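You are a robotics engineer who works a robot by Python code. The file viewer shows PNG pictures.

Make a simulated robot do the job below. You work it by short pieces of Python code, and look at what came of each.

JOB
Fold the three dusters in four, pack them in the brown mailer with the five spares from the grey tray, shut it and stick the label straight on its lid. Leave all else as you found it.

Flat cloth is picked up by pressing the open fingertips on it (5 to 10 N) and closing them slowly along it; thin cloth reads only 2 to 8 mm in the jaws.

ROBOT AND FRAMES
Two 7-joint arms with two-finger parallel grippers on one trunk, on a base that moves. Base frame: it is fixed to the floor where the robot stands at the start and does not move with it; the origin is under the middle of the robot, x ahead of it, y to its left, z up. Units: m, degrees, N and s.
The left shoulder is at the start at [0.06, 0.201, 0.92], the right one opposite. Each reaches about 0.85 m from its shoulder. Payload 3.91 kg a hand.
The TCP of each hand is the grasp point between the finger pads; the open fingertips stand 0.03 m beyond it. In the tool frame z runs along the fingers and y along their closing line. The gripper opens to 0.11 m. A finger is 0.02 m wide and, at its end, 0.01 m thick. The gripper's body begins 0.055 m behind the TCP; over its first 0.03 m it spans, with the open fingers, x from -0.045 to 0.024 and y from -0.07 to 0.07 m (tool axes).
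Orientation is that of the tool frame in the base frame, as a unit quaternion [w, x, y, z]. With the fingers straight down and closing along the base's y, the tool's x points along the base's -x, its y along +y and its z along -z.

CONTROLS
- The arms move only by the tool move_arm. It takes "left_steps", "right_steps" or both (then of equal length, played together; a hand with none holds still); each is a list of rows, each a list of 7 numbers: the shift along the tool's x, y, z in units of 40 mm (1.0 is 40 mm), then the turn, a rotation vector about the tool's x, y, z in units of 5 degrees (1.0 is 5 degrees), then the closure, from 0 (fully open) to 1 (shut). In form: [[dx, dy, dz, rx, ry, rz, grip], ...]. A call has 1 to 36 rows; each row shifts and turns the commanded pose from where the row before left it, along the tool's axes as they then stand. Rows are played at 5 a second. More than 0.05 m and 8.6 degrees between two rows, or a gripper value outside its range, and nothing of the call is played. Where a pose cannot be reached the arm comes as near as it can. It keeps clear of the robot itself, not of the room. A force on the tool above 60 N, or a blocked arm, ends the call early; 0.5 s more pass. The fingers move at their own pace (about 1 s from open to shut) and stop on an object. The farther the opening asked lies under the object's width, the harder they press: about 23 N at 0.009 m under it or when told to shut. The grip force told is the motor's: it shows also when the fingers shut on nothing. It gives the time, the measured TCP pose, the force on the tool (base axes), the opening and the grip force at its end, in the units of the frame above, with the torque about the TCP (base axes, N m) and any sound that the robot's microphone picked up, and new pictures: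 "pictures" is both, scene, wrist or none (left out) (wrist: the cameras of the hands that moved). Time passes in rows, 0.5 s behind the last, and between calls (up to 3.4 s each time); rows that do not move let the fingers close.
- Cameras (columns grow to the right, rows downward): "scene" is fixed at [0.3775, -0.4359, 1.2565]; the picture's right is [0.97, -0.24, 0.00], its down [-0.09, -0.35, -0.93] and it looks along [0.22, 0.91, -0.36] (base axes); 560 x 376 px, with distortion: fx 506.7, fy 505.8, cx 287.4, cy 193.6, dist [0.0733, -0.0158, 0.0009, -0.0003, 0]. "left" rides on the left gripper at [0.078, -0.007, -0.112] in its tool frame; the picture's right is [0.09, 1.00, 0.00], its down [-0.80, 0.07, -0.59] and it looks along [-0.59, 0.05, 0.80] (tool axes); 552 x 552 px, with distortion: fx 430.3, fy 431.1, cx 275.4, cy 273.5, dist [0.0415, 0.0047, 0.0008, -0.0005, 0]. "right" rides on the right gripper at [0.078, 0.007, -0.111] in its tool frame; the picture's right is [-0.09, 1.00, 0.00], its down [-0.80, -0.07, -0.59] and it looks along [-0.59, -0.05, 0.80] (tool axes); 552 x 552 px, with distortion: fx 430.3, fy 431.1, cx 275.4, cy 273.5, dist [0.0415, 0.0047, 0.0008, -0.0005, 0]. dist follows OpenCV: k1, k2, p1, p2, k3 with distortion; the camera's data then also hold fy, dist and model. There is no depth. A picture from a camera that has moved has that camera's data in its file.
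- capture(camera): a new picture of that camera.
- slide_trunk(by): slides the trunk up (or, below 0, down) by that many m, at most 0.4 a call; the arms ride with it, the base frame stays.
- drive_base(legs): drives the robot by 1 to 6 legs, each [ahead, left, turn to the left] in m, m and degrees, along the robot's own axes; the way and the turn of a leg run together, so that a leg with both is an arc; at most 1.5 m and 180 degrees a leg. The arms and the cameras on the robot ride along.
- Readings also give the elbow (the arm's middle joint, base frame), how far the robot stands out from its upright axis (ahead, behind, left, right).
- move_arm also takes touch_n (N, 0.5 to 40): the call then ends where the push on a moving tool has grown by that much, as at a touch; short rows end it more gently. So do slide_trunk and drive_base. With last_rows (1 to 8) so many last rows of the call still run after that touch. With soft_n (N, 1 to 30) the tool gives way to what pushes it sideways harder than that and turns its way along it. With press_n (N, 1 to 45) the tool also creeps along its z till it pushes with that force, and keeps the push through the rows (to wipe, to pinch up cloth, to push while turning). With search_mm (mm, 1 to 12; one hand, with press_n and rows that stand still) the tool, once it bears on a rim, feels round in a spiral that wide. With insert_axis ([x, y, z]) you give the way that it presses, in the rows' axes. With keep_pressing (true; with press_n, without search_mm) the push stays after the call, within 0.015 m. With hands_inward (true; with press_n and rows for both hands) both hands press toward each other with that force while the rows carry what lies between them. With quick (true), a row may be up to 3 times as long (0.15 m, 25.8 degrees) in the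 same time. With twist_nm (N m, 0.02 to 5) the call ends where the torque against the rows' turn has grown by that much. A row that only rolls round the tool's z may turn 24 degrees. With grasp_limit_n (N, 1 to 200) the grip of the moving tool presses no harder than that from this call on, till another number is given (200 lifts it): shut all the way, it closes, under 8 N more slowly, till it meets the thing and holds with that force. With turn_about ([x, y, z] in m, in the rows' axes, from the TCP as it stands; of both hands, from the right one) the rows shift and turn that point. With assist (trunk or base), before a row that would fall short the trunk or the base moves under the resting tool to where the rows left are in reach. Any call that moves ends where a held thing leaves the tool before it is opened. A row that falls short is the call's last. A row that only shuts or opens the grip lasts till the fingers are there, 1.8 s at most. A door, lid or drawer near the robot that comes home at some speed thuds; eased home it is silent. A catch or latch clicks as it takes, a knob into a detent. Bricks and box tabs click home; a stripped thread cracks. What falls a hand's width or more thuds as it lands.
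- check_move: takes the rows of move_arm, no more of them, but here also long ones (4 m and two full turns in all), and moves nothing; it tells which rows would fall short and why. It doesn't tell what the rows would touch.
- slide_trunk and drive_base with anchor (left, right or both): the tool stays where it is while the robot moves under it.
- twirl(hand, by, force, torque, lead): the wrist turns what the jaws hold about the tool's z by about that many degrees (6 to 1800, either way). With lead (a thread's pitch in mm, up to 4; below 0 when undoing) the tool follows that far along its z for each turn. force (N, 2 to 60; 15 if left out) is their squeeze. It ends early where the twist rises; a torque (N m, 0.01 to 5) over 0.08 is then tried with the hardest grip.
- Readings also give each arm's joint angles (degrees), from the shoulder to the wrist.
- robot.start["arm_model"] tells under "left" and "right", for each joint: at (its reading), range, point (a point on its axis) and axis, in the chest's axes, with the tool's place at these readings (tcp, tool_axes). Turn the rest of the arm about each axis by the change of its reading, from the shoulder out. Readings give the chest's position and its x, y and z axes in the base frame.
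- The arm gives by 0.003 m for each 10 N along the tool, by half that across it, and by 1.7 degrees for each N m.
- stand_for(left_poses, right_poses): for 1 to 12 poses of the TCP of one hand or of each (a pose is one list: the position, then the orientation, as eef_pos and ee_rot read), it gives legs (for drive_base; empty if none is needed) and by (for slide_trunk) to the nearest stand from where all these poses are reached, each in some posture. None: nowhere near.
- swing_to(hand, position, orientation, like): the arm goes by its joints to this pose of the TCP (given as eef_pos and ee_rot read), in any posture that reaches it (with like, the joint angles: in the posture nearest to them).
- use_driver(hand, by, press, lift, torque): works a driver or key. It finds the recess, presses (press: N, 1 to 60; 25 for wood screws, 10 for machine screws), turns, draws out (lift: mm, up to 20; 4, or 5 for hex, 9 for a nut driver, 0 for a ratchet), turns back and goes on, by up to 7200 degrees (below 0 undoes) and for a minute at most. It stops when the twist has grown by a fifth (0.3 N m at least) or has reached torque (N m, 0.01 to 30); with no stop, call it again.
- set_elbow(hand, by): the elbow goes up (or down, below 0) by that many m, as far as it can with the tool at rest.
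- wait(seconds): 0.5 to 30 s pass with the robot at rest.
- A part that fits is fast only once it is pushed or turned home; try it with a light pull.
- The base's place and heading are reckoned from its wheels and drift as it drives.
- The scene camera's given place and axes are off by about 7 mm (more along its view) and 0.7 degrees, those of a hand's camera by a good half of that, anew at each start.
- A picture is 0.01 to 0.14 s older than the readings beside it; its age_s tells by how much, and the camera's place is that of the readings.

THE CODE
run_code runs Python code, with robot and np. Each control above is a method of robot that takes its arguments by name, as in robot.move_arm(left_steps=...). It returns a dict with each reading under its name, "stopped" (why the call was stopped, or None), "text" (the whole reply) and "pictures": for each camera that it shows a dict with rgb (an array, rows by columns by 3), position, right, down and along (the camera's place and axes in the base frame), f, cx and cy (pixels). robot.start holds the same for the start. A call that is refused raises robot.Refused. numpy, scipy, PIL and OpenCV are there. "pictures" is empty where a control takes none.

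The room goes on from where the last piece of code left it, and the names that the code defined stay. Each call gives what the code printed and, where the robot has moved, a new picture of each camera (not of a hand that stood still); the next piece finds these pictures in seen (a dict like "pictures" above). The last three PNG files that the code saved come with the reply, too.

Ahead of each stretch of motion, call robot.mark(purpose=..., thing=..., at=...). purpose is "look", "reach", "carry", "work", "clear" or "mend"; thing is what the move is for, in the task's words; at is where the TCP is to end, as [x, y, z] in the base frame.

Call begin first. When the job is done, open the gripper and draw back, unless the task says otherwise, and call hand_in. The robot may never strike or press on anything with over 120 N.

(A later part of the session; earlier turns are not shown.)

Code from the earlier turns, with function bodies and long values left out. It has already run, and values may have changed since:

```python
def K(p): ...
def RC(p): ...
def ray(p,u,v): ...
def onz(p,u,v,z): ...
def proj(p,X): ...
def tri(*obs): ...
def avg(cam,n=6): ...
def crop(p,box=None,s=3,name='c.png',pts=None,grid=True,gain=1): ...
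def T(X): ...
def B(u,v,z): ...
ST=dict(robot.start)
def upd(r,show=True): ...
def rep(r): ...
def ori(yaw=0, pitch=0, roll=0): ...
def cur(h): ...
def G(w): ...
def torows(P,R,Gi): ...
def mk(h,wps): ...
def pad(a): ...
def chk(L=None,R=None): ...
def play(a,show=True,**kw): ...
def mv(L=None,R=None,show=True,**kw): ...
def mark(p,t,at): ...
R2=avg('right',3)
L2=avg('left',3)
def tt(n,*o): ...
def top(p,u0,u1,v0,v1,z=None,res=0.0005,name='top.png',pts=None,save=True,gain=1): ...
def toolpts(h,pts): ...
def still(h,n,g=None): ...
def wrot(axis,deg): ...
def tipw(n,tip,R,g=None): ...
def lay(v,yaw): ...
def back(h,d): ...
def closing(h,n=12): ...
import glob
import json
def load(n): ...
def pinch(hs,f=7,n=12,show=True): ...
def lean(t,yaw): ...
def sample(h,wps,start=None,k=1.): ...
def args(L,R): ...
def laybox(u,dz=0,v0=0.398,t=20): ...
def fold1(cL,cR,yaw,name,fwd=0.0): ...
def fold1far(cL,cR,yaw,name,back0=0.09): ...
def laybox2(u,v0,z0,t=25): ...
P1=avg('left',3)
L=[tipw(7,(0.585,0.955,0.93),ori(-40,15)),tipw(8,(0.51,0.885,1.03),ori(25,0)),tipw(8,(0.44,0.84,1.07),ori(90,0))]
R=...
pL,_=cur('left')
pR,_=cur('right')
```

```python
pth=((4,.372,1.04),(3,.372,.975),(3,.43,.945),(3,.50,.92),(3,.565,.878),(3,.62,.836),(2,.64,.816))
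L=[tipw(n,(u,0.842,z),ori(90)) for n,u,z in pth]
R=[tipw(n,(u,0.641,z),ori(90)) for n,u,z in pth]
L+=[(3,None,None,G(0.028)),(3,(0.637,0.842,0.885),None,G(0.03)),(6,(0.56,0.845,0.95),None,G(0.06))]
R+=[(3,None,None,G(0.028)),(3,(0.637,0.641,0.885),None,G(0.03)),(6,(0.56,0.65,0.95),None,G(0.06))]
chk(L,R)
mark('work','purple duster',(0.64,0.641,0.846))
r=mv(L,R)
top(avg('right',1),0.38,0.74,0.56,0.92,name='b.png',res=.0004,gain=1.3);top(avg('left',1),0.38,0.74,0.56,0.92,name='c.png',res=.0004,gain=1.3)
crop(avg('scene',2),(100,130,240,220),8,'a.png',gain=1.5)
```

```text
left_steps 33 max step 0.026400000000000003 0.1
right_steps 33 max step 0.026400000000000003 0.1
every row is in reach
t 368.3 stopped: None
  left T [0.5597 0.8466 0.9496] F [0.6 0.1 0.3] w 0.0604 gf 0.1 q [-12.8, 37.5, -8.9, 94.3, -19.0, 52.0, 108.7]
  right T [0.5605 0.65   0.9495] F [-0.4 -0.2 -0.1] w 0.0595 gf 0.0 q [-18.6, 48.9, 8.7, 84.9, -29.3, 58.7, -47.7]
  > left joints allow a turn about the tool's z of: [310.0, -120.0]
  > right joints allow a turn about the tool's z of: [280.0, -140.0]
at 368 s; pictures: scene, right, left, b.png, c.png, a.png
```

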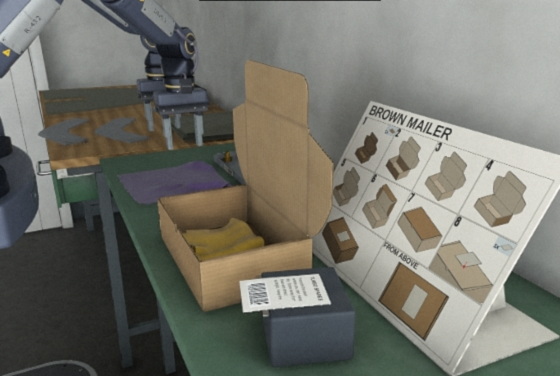

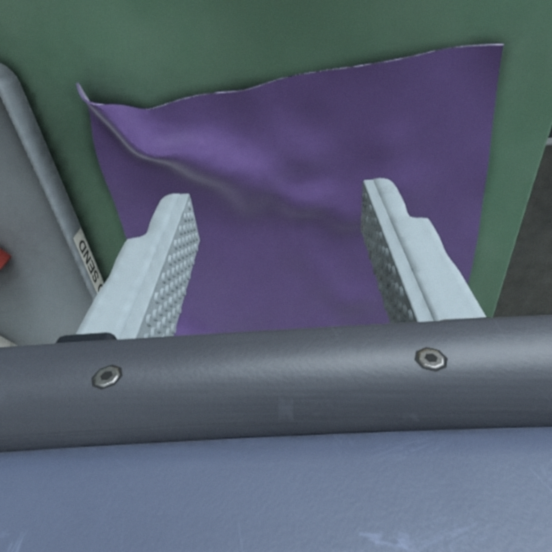

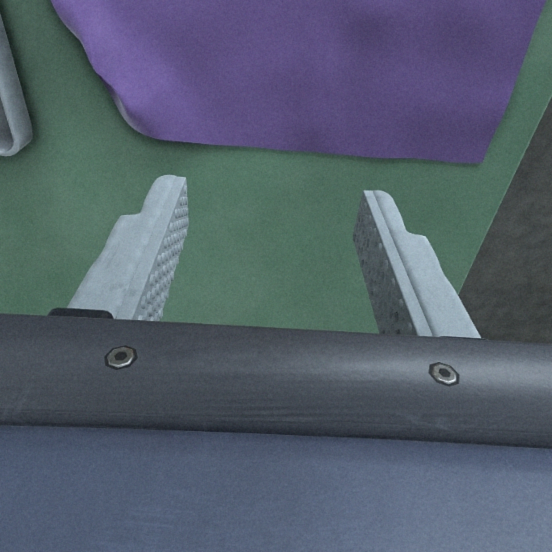

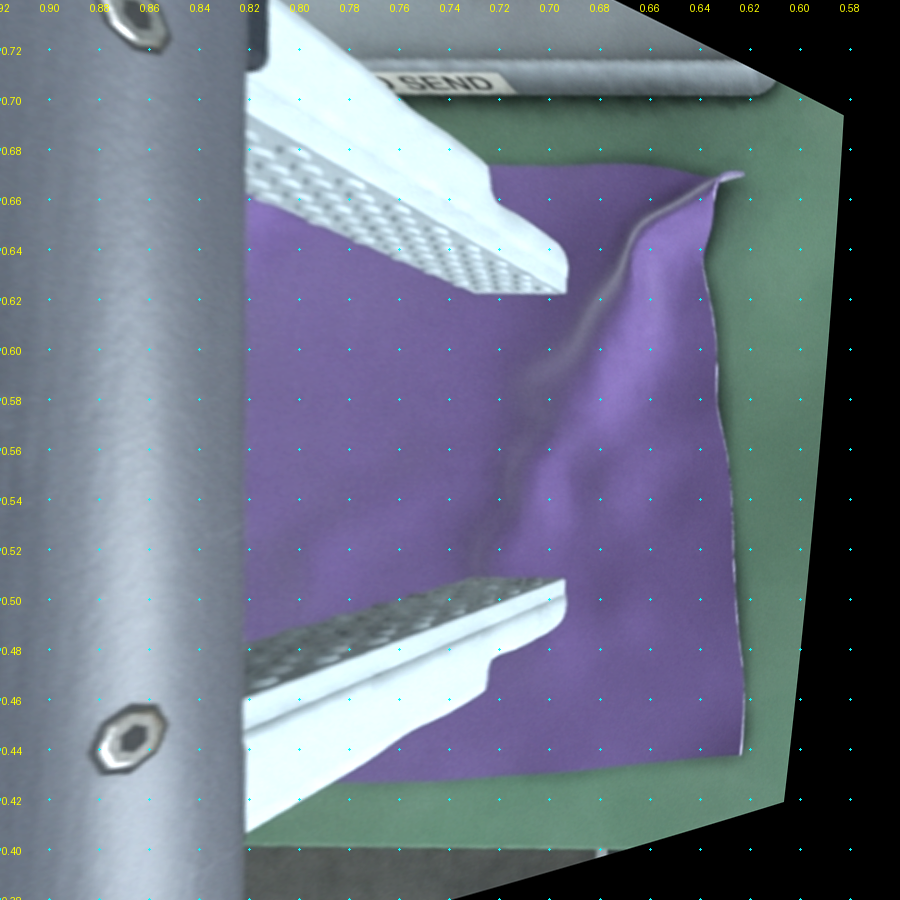

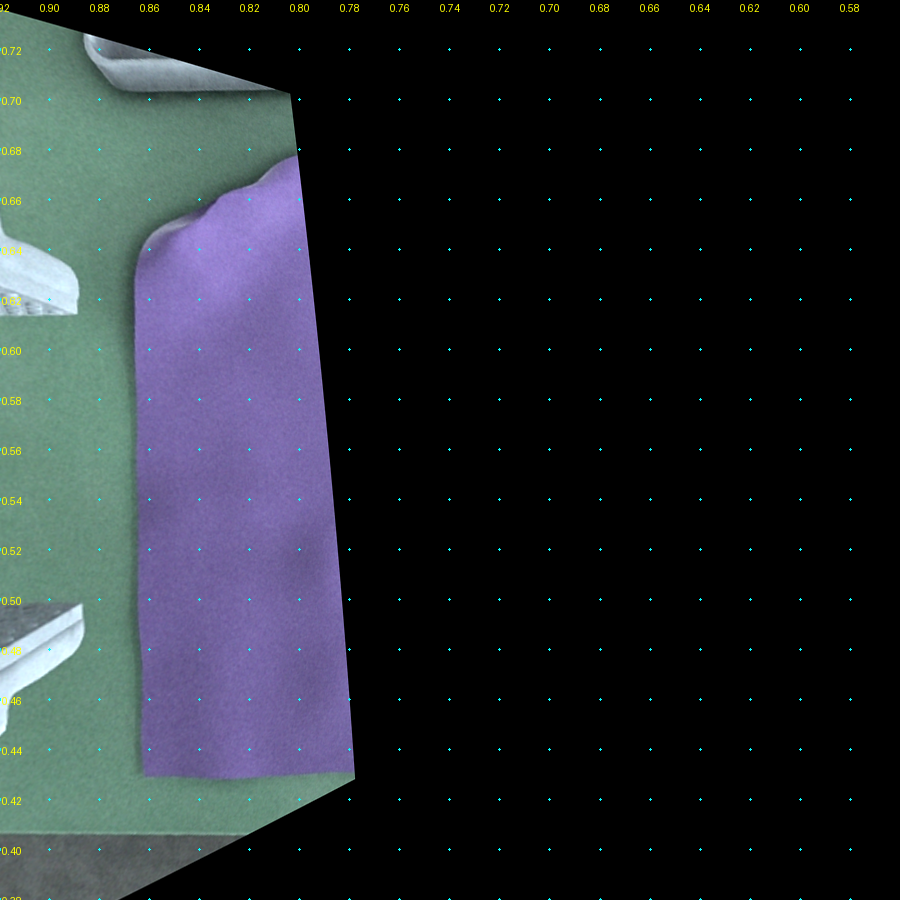

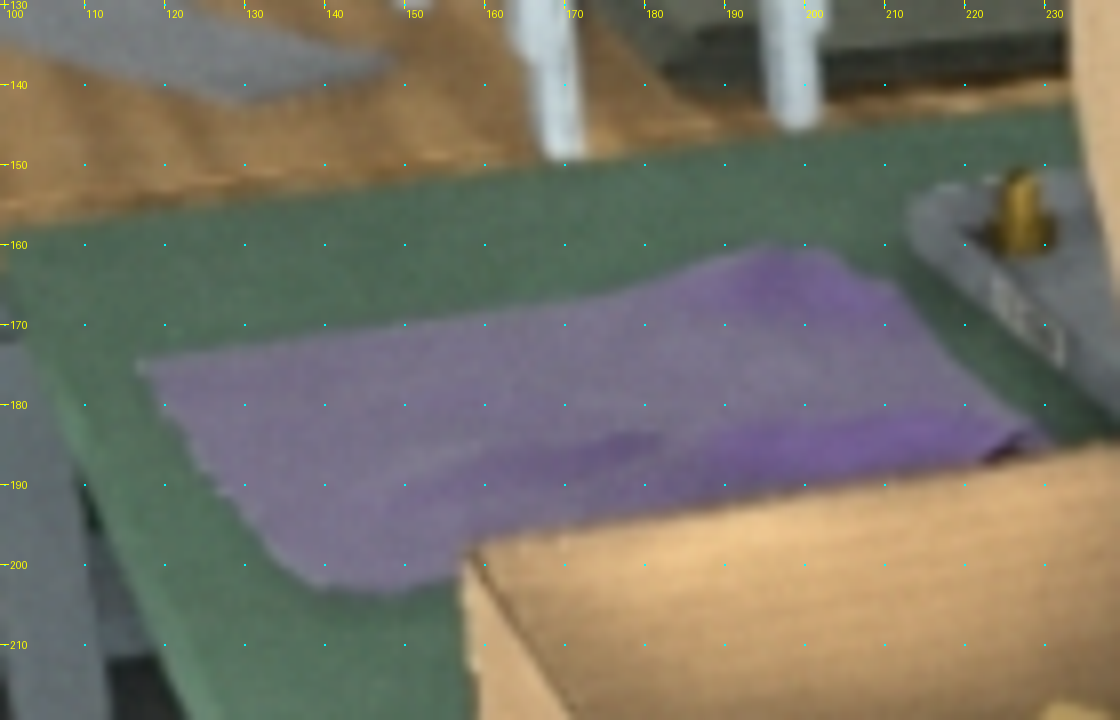

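```python
def fold1far(cL,cR,yaw,name,back0=0.09,yl=-90):
    mark('reach',name,(*cR,0.832))
    mv([(7,(*cL,0.838),ori(yl+yaw),G(0.05))],[(7,(*cR,0.838),ori(90+yaw),G(0.05))],show=False)
    mark('work',name,(cR[0]-back0+0.134,cR[1],0.843))
    pinch(['left','right'],f=7,n=6)
    ok=all(0.001<ST[h+'_gripper_width']<0.007 for h in('left','right'));print(ok)
    if not ok: return False
    n_=np.array([np.cos(np.radians(yaw)),np.sin(np.radians(yaw))])
    def lay1(c,yw):
        W=[]
        for n,d,z,t in ((2,back0,.812,0),(5,back0*.6,.90,0),(5,0,.928,0),(2,.002,.921,3),(2,.024,.906,8),(3,.06,.882,15),(3,.093,.848,23),(3,.121,.815,30)):
            W.append(tipw(n,(*(np.array(c)+(d-back0)*n_),z),wrot((-n_[1],n_[0],0),t)@ori(yw)))
        return W
    L,R=lay1(cL,yl+yaw),lay1(cR,90+yaw);chk(L,R)
    mv(L,R);return True
if fold1far((0.549,0.838),(0.5565,0.653),2.3,'purple duster',back0=0.09,yl=90):
    L=[(2,None,None,G(0.018)),(3,back('left',0.035),None,G(0.02)),(6,(0.57,0.91,0.96),ori(55),None),(8,(0.50,0.95,1.03),ori(0),G(0.07))]
    R=[(2,None,None,G(0.018)),(3,back('right',0.035),None,G(0.02)),(6,(0.56,0.68,0.95),ori(60),None),(8,(0.50,0.747,0.93),ori(2),G(0.085))]
    mark('clear','purple duster',(0.50,0.747,0.93))
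    r=mv(L,R)
    top(avg('right',2),0.40,0.68,0.58,0.92,name='a.png',res=.0004,gain=1.4)
```

```text
t 372.0 stopped: None
  left T [0.5491 0.8375 0.8315] F [0.6 0.8 7.7] w 0.0491 gf 0.2 q [-10.9, 51.5, -12.0, 97.5, -19.4, 34.2, 112.3]
  right T [0.556  0.6529 0.8318] F [-1.6 -0.9  9.1] w 0.0493 gf 0.0 q [-16.8, 61.8, 5.1, 86.2, -34.4, 44.6, -46.4]
  > left joints allow a turn about the tool's z of: [320.0, -120.0]
  > right joints allow a turn about the tool's z of: [280.0, -140.0]
t 380.0 stopped: None
  left T [0.5491 0.8372 0.8315] F [0.1 0.7 6.2] w 0.0027 gf 9.9 q [-10.9, 51.4, -12.0, 97.5, -19.2, 34.2, 112.3]
  right T [0.5568 0.6531 0.8317] F [-0.1  0.1  8.3] w 0.0026 gf 14.4 q [-17.0, 61.8, 4.9, 86.1, -34.5, 44.7, -46.3]
  > left joints allow a turn about the tool's z of: [320.0, -120.0]
  > right joints allow a turn about the tool's z of: [280.0, -140.0]
True
left_steps 25 max step 0.024 2.6500000000000004
right_steps 25 max step 0.024 2.6500000000000004
every row is in reach
t 385.6 stopped: None
  left T [0.5944 0.8404 0.8382] F [0.4 0.  0.4] w 0.0026 gf 9.5 q [-3.9, 70.6, -8.3, 55.0, -8.5, 85.3, 100.1]
  right T [0.6022 0.6546 0.8374] F [-0.5  0.1 -0.4] w 0.0025 gf 13.9 q [-12.0, 84.2, 10.6, 37.0, -20.1, 94.9, -66.1]
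  > left joints allow a turn about the tool's z of: [290.0, -90.0]
  > right joints allow a turn about the tool's z of: [250.0, -110.0]
t 395.2 stopped: None
  left T [0.5002 0.9497 1.0304] F [0.3 0.1 0.2] w 0.0702 gf 0.0 q [7.5, 17.5, 5.7, 100.8, -24.6, 63.2, 9.9]
  right T [0.4999 0.7471 0.9303] F [-0.4 -0.1 -0.4] w 0.0854 gf 0.2 q [-43.8, 54.3, -10.9, 87.0, -9.1, 51.5, 40.4]
  > left joints allow a turn about the tool's z of: [190.0, -170.0]
  > right joints allow a turn about the tool's z of: [180.0, -250.0]
at 395 s; pictures: scene, right, left, a.png
```

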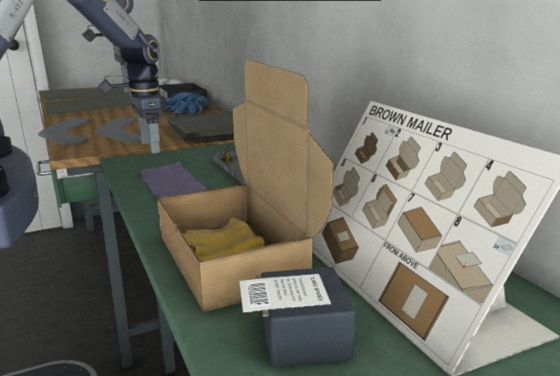

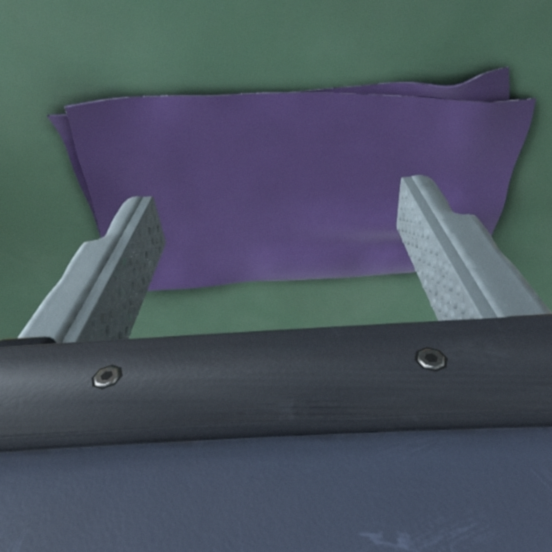

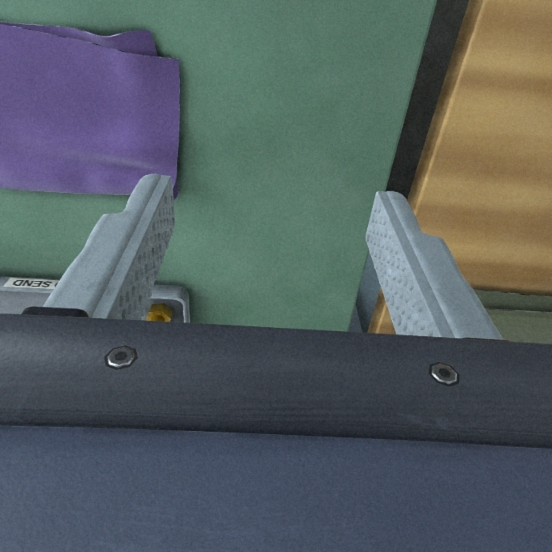

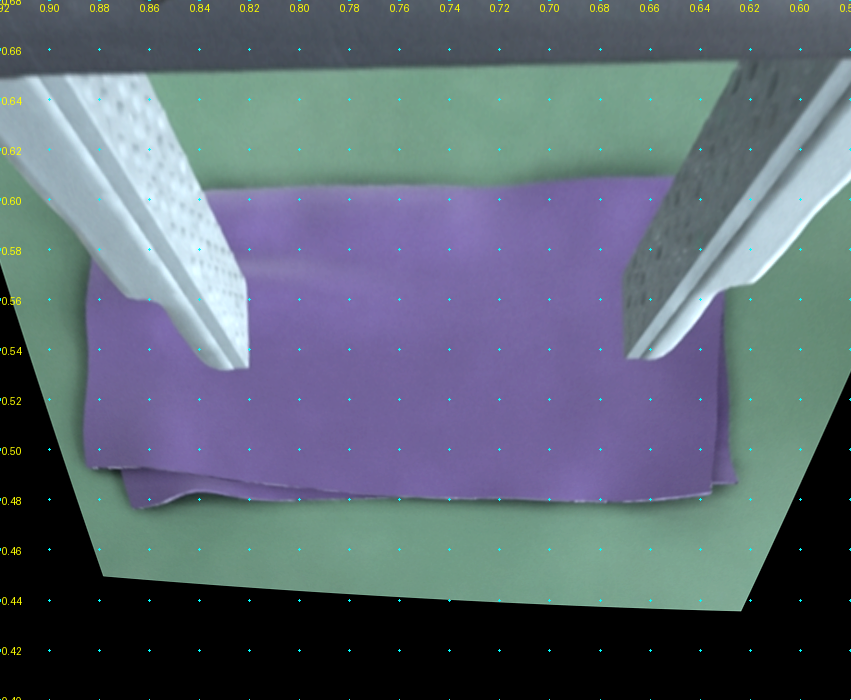

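```python
mark('reach','purple duster',(0.523,0.755,0.832))
r=mv(None,[(6,(0.523,0.755,0.839),ori(0),G(0.085))],show=False)
mark('work','purple duster',(0.523,0.755,0.925))
r=pinch(['right'],f=7,n=12)
crop(avg('right',2),(100,0,450,345),3,'a.png',gain=1.6)
if 0.0034<ST['right_gripper_width']<0.008:
    r=mv(None,[(8,(0.523,0.755,0.925),None,None)])
    crop(avg('right',2),(100,0,450,345),3,'b.png',gain=1.4)
crop(avg('scene',2),(110,110,230,220),8,'c.png',gain=1.5)
```

```text
t 398.6 stopped: None
  left T [0.5    0.9496 1.0303] F [0.3 0.1 0.2] w 0.0702 gf 0.1 q [7.5, 17.6, 5.6, 100.8, -24.6, 63.1, 10.0]
  right T [0.5236 0.7547 0.8321] F [-1.6 -0.7  9. ] w 0.0853 gf 0.1 q [-39.6, 68.2, -11.2, 81.1, -8.8, 42.7, 40.7]
  > right joints allow a turn about the tool's z of: [170.0, -240.0]
t 408.7 stopped: None
  left T [0.5004 0.9498 1.0307] F [0.4 0.1 0.3] w 0.0702 gf 0.1 q [7.5, 17.6, 5.6, 100.7, -24.6, 63.2, 10.0]
  right T [0.5237 0.7544 0.8324] F [-0.  -1.   6.7] w 0.0085 gf 3.1 q [-39.9, 68.2, -11.5, 81.1, -8.9, 42.9, 40.9]
  > right joints allow a turn about the tool's z of: [170.0, -240.0]
at 409 s; pictures: scene, right, a.png, c.png
```

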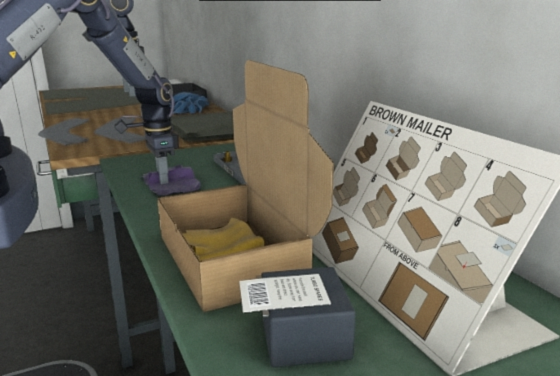

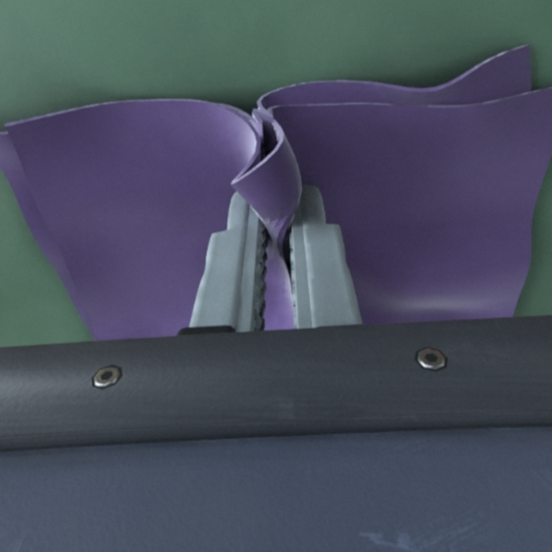

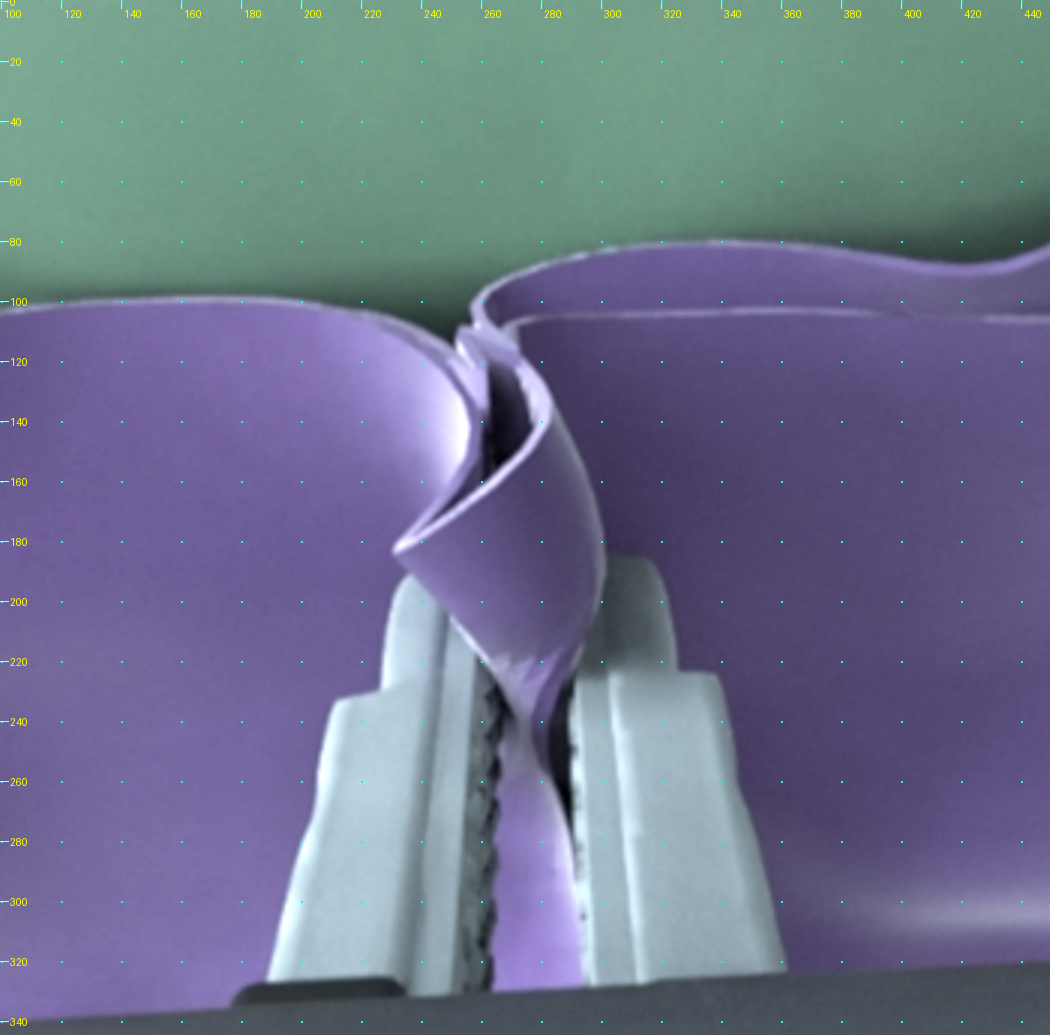

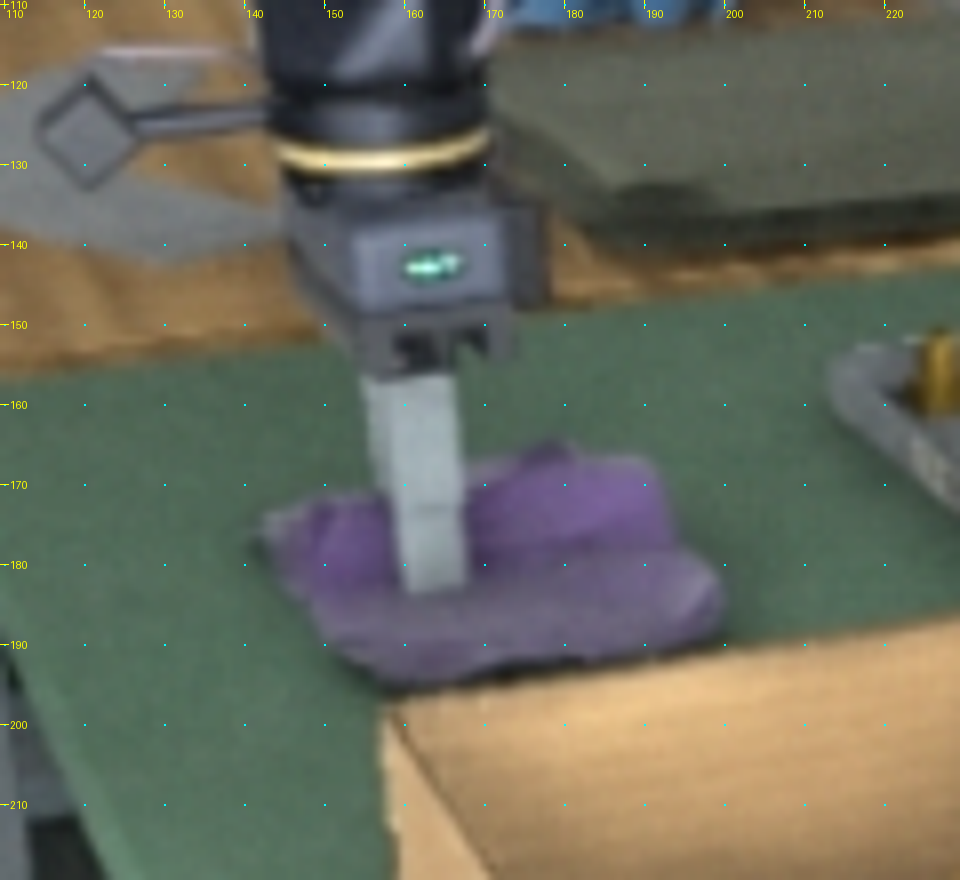

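```python
r=mv(None,[(3,(0.5235,0.7545,0.8365),None,1.),(3,None,None,1.)])
crop(avg('right',2),(150,40,400,345),4,'a.png',gain=1.6)
```

```text
t 410.0 stopped: None
  left T [0.5005 0.9499 1.0308] F [0.4 0.1 0.4] w 0.0702 gf 0.1 q [7.5, 17.5, 5.6, 100.8, -24.6, 63.3, 10.0]
  right T [0.5228 0.7548 0.8332] F [-0.3 -0.3  0.2] w 0.0042 gf 19.4 q [-40.0, 68.1, -11.4, 81.1, -8.8, 43.2, 40.9]
  > right joints allow a turn about the tool's z of: [170.0, -240.0]
at 410 s; pictures: scene, right, a.png
```

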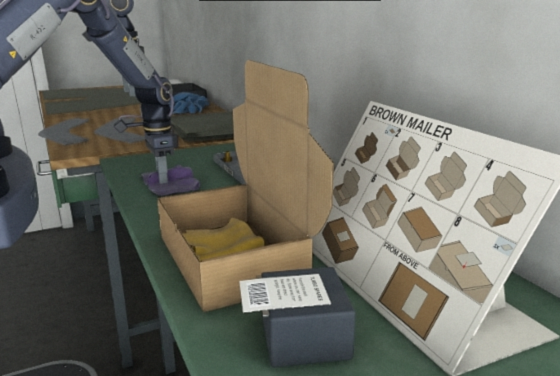

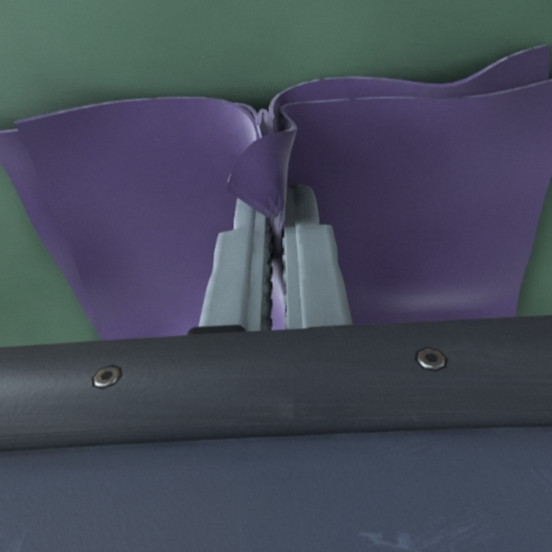

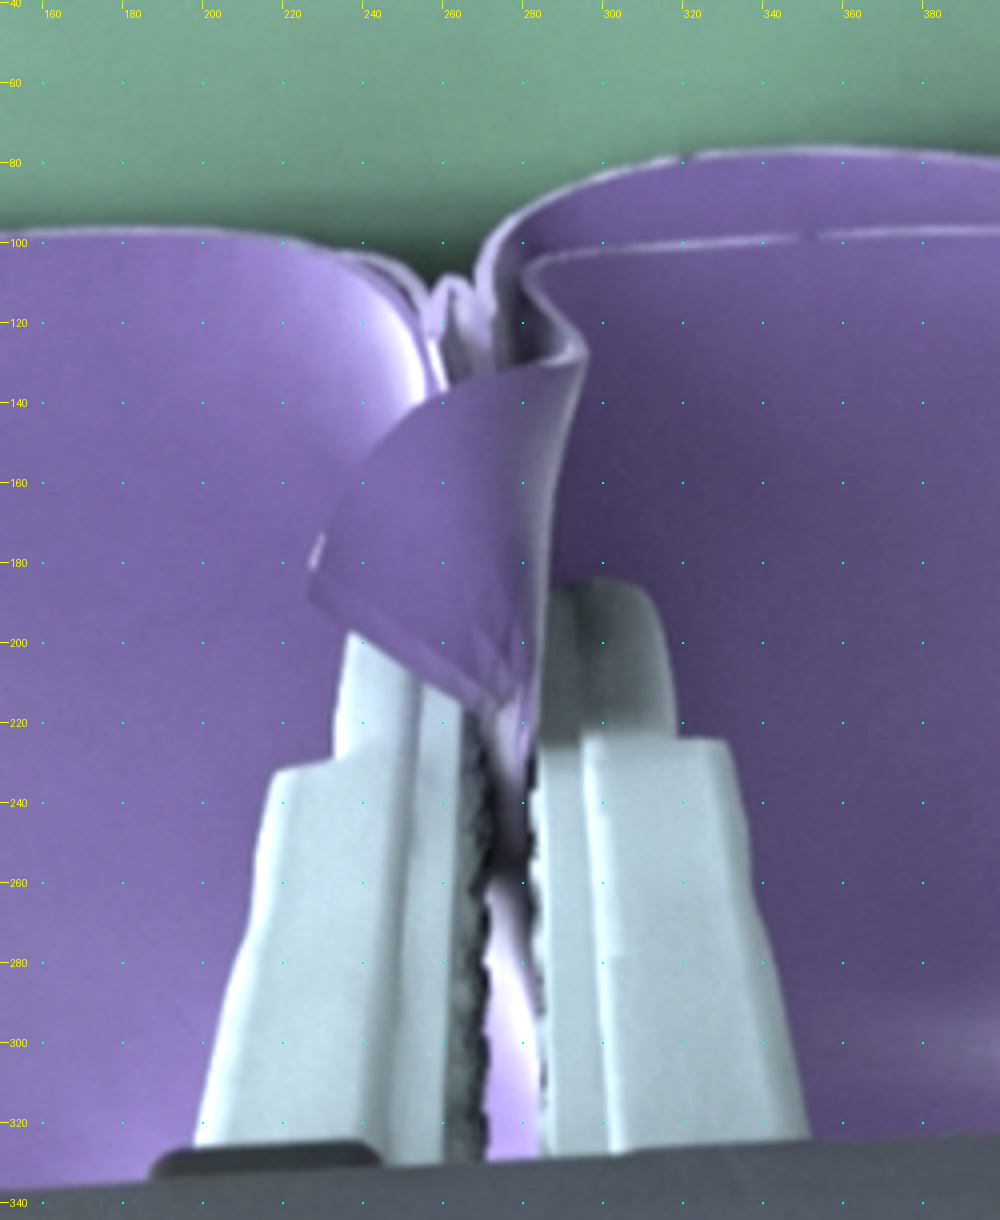

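```python
mark('carry','purple duster',(0.513,0.29,0.88))
r=mv(None,[(8,(0.523,0.755,0.93),None,None)])
crop(avg('right',2),(100,0,450,345),3,'b.png',gain=1.4);crop(avg('scene',2),(110,110,230,220),8,'c.png',gain=1.5)
```

```text
t 412.0 stopped: None
  left T [0.5005 0.9499 1.0306] F [0.5 0.2 0.3] w 0.0702 gf 0.1 q [7.5, 17.6, 5.6, 100.7, -24.6, 63.2, 10.0]
  right T [0.5231 0.7546 0.9299] F [-0.4 -0.3 -0.5] w 0.0042 gf 19.4 q [-42.8, 57.4, -11.3, 80.6, -8.5, 54.7, 40.6]
  > right joints allow a turn about the tool's z of: [170.0, -240.0]
at 413 s; pictures: scene, right, b.png, c.png
```

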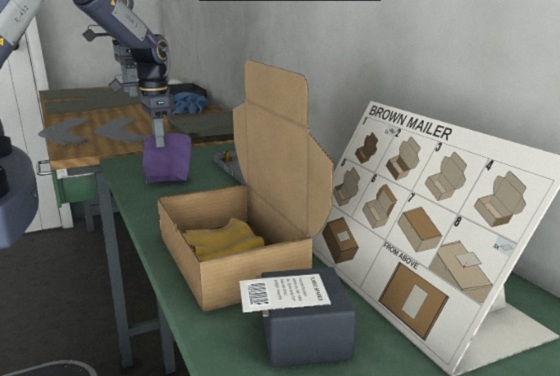

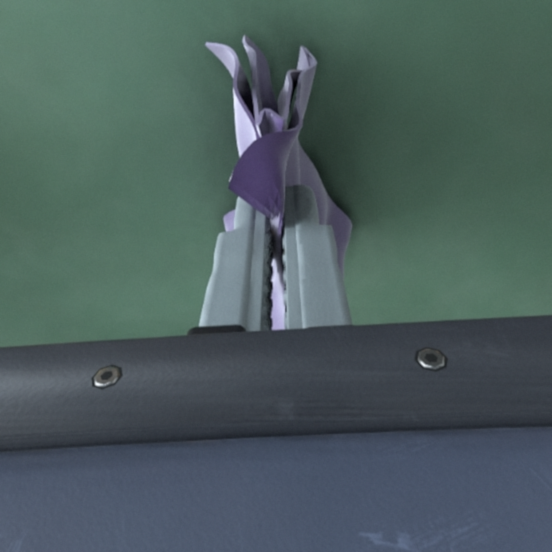

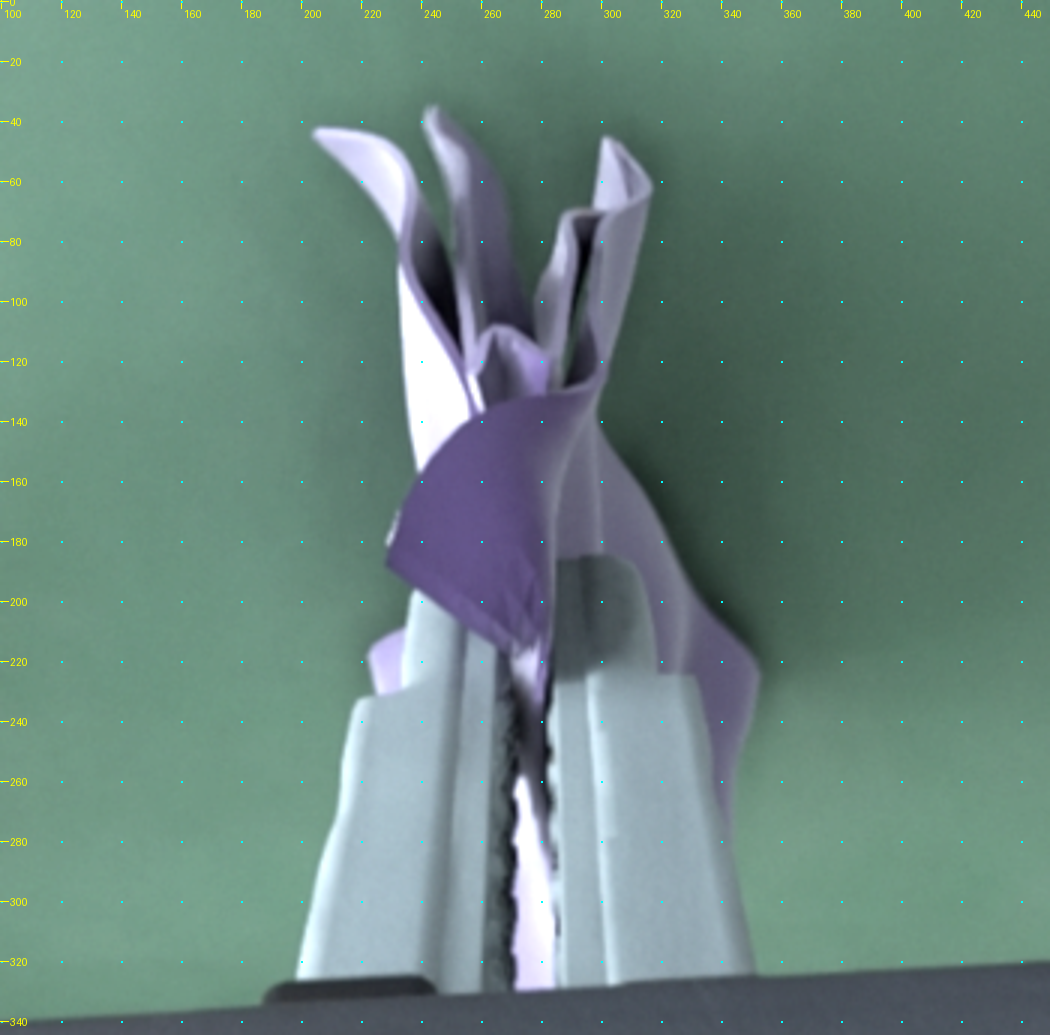

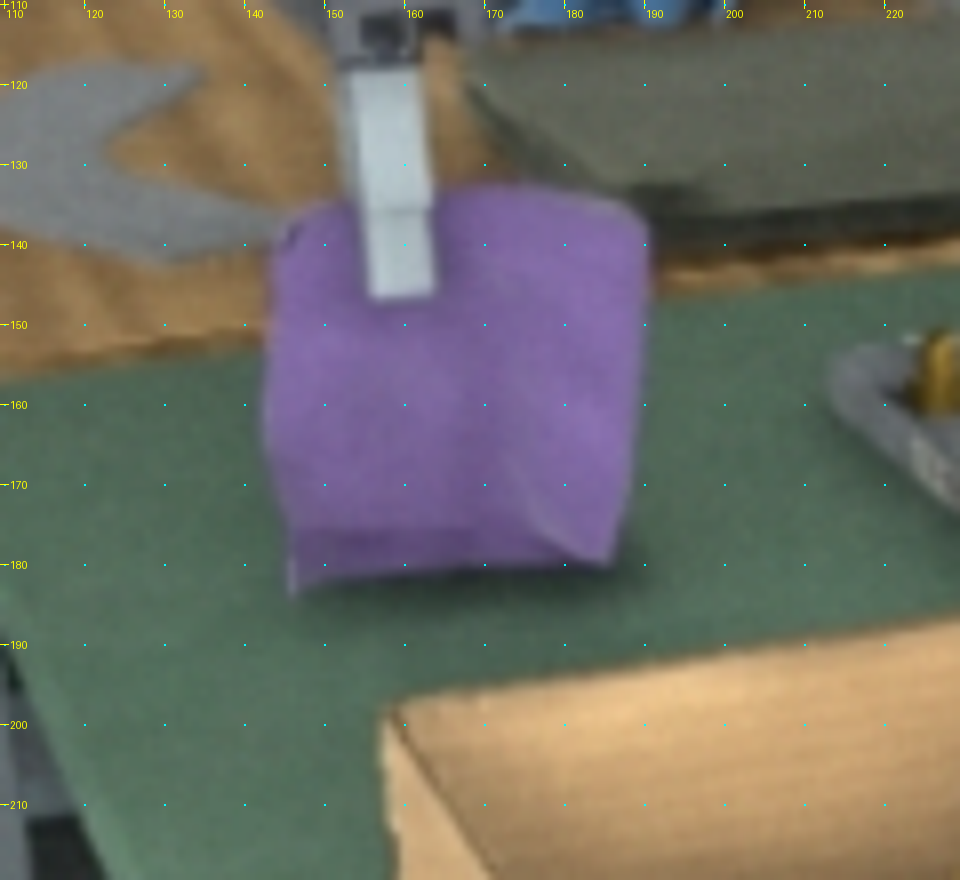

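```python
def laybox3(u,v0,z0,t=22):
    return [tipw(n,(u,v0+dv,z0+dz),wrot((1,0,0),-t*s)@ori(0)) for n,dv,dz,s in ((6,0,.125,0),(3,.017,.096,.15),(3,.044,.066,.45),(3,.073,.038,.75),(4,.10,.014,1))]
R=[(5,(0.52,0.71,1.005),None,None),(8,(0.516,0.48,1.045),ori(0),None),(8,(0.516,0.275,1.03),ori(0),None)]
R2_=laybox3(0.516,0.27,0.836)
mark('carry','purple duster',R2_[-1][1])
r=mv(None,R,show=False)
crop(avg('scene',1),(140,90,330,320),4,'a.png',gain=1.3)
chk(None,R2_)
r=mv(None,R2_)
crop(avg('scene',1),(140,130,330,320),5,'c.png',gain=1.5)
```

```text
right_steps 19 max step 0.0152 2.2
every row is in reach
t 422.9 stopped: None
  left T [0.5005 0.9493 1.0308] F [0.5 0.2 0.2] w 0.0702 gf 0.0 q [7.5, 17.6, 5.6, 100.8, -24.6, 63.2, 10.0]
  right T [0.5164 0.3818 0.8778] F [-0.3  0.1 -0.4] w 0.0042 gf 19.5 q [-26.0, 48.3, -37.8, 105.1, -26.6, 34.7, 20.6]
  > right joints allow a turn about the tool's z of: [220.0, -220.0]
at 423 s; pictures: scene, right, a.png, c.png
```

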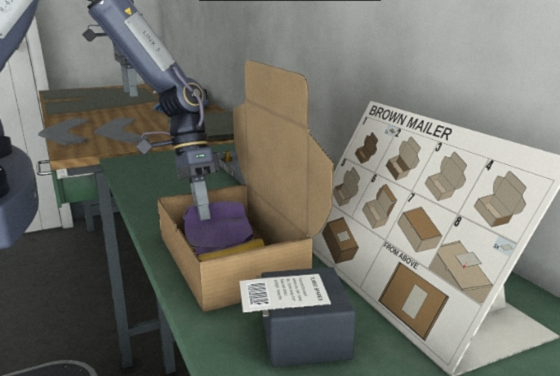

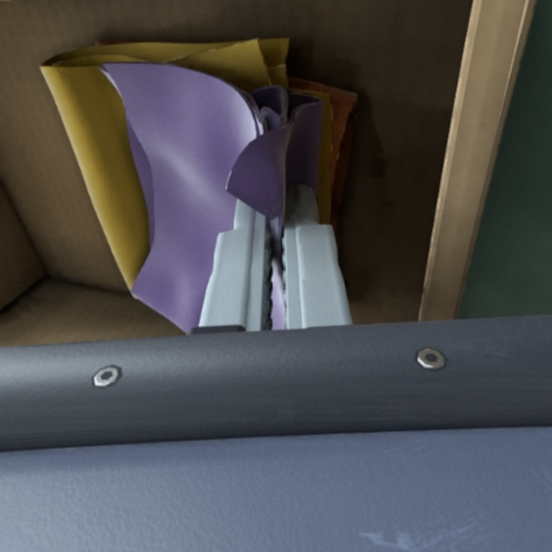

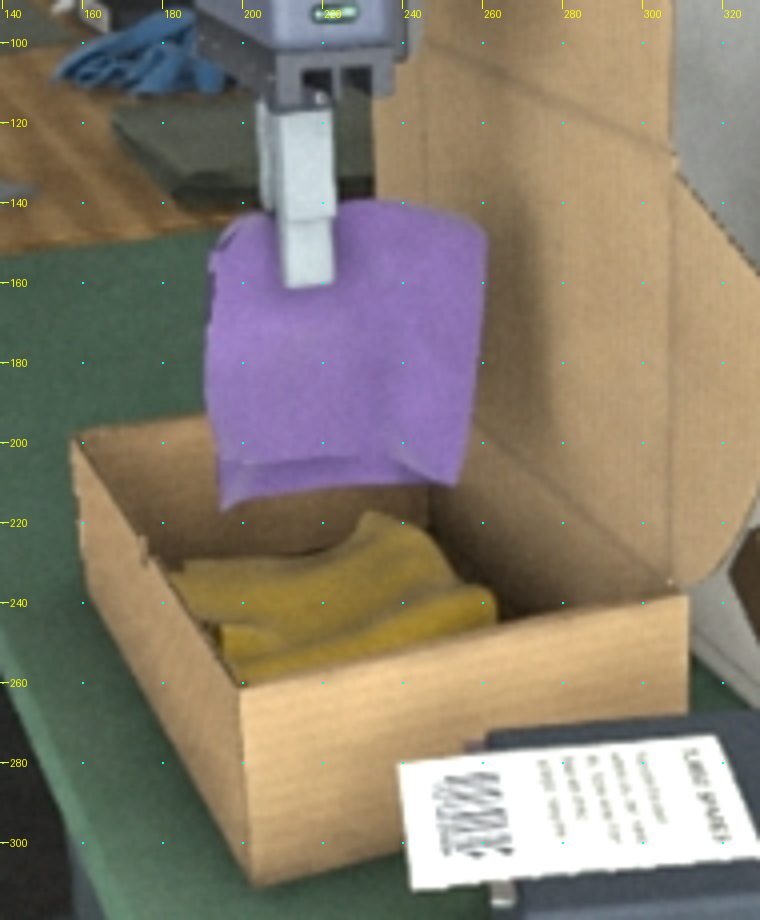

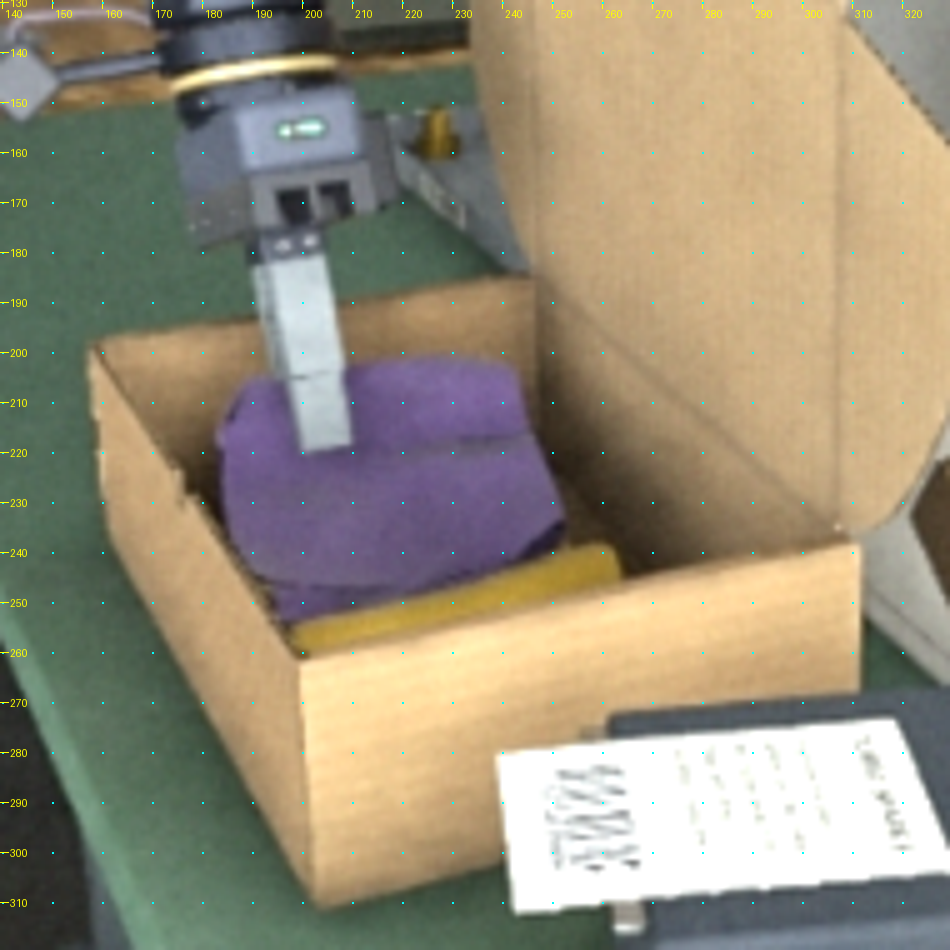

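```python
p0,Rt=cur('right')
R=[(2,None,None,G(0.018)),(4,p0+[0,0.026,0.03],None,G(0.02)),(3,p0+[0,0.034,0.07],None,None),(6,(0.50,0.36,1.0),ori(0),G(0.07))]
mark('clear','purple duster',(0.50,0.36,1.0))
r=mv(None,R)
p=avg('right',2);top(p,0.42,0.66,0.14,0.46,z=0.845,name='a.png',res=.0003,gain=1.4)
crop(avg('scene',2),(140,170,330,320),5,'c.png',gain=1.4)
# how far does the trunk stand out?
print(ST['robot x, y, heading'],T(ST['chest position']),ST['stands out'])
```

```text
t 427.2 stopped: None
  left T [0.5005 0.9489 1.0309] F [0.5 0.2 0.3] w 0.0702 gf 0.1 q [7.5, 17.6, 5.6, 100.7, -24.6, 63.2, 10.0]
  right T [0.5011 0.3596 1.0001] F [-0.2 -0.1 -0.1] w 0.0697 gf 0.1 q [-14.4, 23.0, -29.8, 100.1, -9.8, 55.4, -7.9]
  > right joints allow a turn about the tool's z of: [240.0, -180.0]
[-0.0808, 0.6665, 11.7] [0.0615 0.6738 1.0793] [0.49, 0.29, 0.39, 0.37]
at 427 s; pictures: scene, right, a.png, c.png
```

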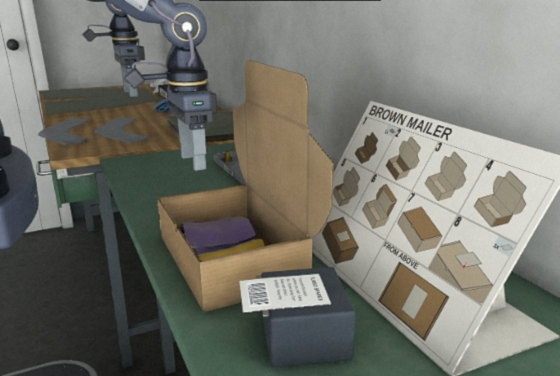

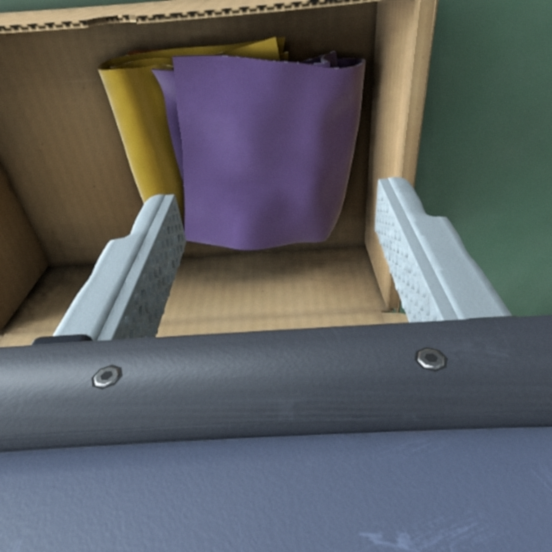

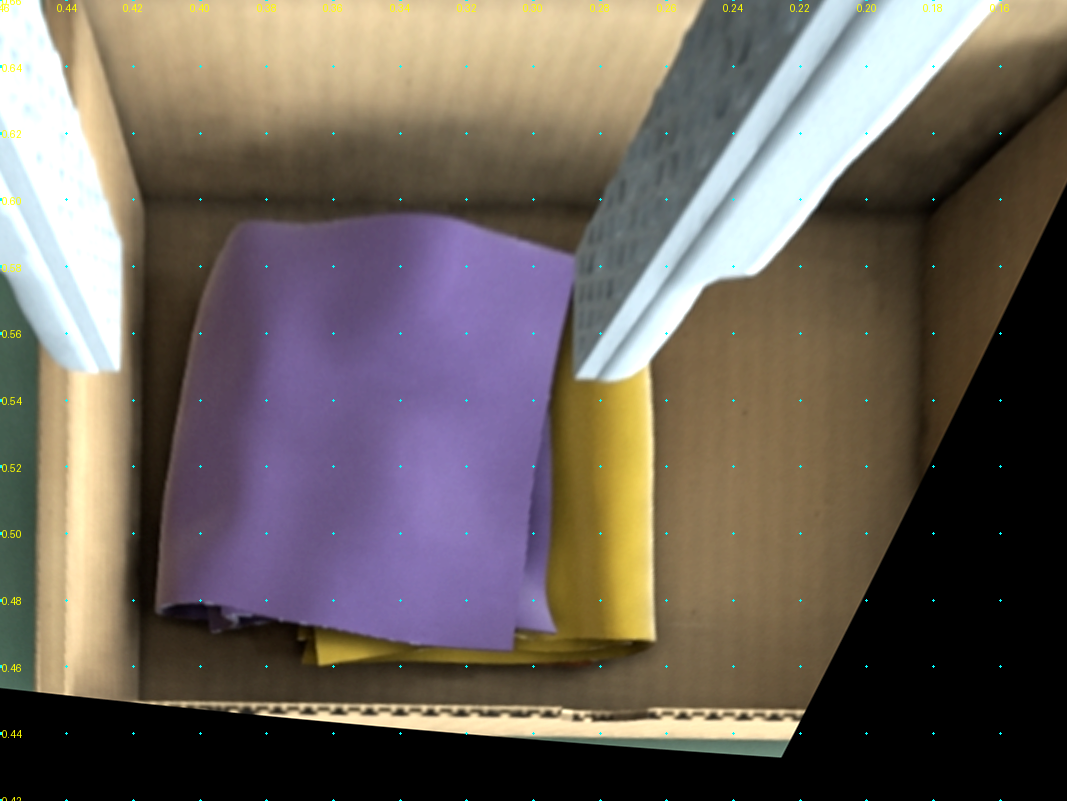

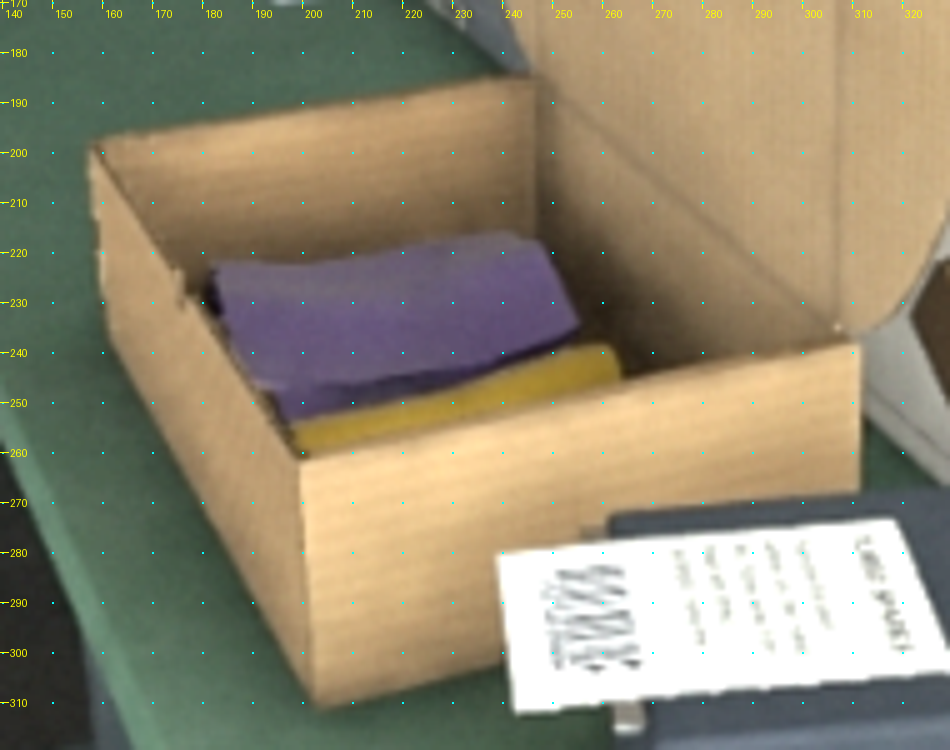

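```python
fs=sorted(glob.glob('pics/*.json'))
for f in fs:
    d=json.load(open(f))
    if 'scene' in f: continue
    t_=T(d['position'])
    if abs(t_[0]-0.43)<0.025 and t_[2]>1.19: print(f,t_)
```

```text
pics/034_right.json [0.4519 0.5521 1.2726]
pics/035_right.json [0.4519 0.5521 1.2726]
pics/036_right.json [0.4519 0.5521 1.2726]
pics/037_left.json [0.4462 0.8248 1.2521]
pics/038_left.json [0.4462 0.8248 1.2521]
pics/039_left.json [0.4462 0.8248 1.2521]
pics/040_left.json [0.4462 0.8248 1.2521]
pics/040_right.json [0.4519 0.5521 1.2726]
pics/042_left.json [0.4462 0.8248 1.2521]
pics/042_right.json [0.4519 0.5521 1.2726]
pics/243_left.json [0.4241 0.9306 1.2043]
pics/243_right.json [0.4228 0.5598 1.2051]
pics/246_right.json [0.4233 0.5557 1.2058]
pics/247_left.json [0.4241 0.9346 1.2043]
pics/247_right.json [0.4233 0.5557 1.2058]
pics/298_left.json [0.4342 0.9177 1.199 ]
pics/298_right.json [0.4352 0.5658 1.2006]
pics/401_left.json [0.4486 0.7614 1.2133]
pics/401_right.json [0.433  0.5661 1.2092]
pics/404_left.json [0.4487 0.7654 1.2135]
pics/404_right.json [0.4326 0.5618 1.2094]
at 427 s; pictures: none, as the robot has not moved
```

```python
a=load('243_left');b=load('243_right')
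tt('LED',(a,36,205),(b,518,186))
for z in(0.15,0.25,0.35): print(z,T(onz(a,209,60,z)),T(onz(b,338,40,z)),T(onz(a,100,185,z)),T(onz(b,450,132,z)))
for z in(0.8,0.9,1.0): print(z,T(onz(a,75,300,z)),T(onz(b,498,240,z)))
crop(L2,(230,170,450,345),6,'a.png',gain=1.2);crop(P1,(380,0,552,260),5,'b.png',gain=1.1);crop(R2,(290,200,500,335),6,'c.png',gain=1.1)
```

```text
LED [0.2352 0.7346 0.8692] [0.0, 0.0]
0.15 [0.294  0.7186 0.15  ] [0.302  0.7257 0.15  ] [0.0084 0.3909 0.15  ] [0.0306 0.9483 0.15  ]
0.25 [0.3064 0.7387 0.25  ] [0.3135 0.71   0.25  ] [0.0478 0.442  0.25  ] [0.0677 0.9114 0.25  ]
0.35 [0.3187 0.7588 0.35  ] [0.3249 0.6942 0.35  ] [0.0873 0.4932 0.35  ] [0.1049 0.8746 0.35  ]
0.8 [0.2121 0.5662 0.8   ] [0.2019 0.834  0.8   ]
0.9 [0.2645 0.6563 0.9   ] [0.2565 0.7663 0.9   ]
1.0 [0.317  0.7465 1.    ] [0.311  0.6986 1.    ]
at 427 s; pictures: a.png, b.png, c.png
```

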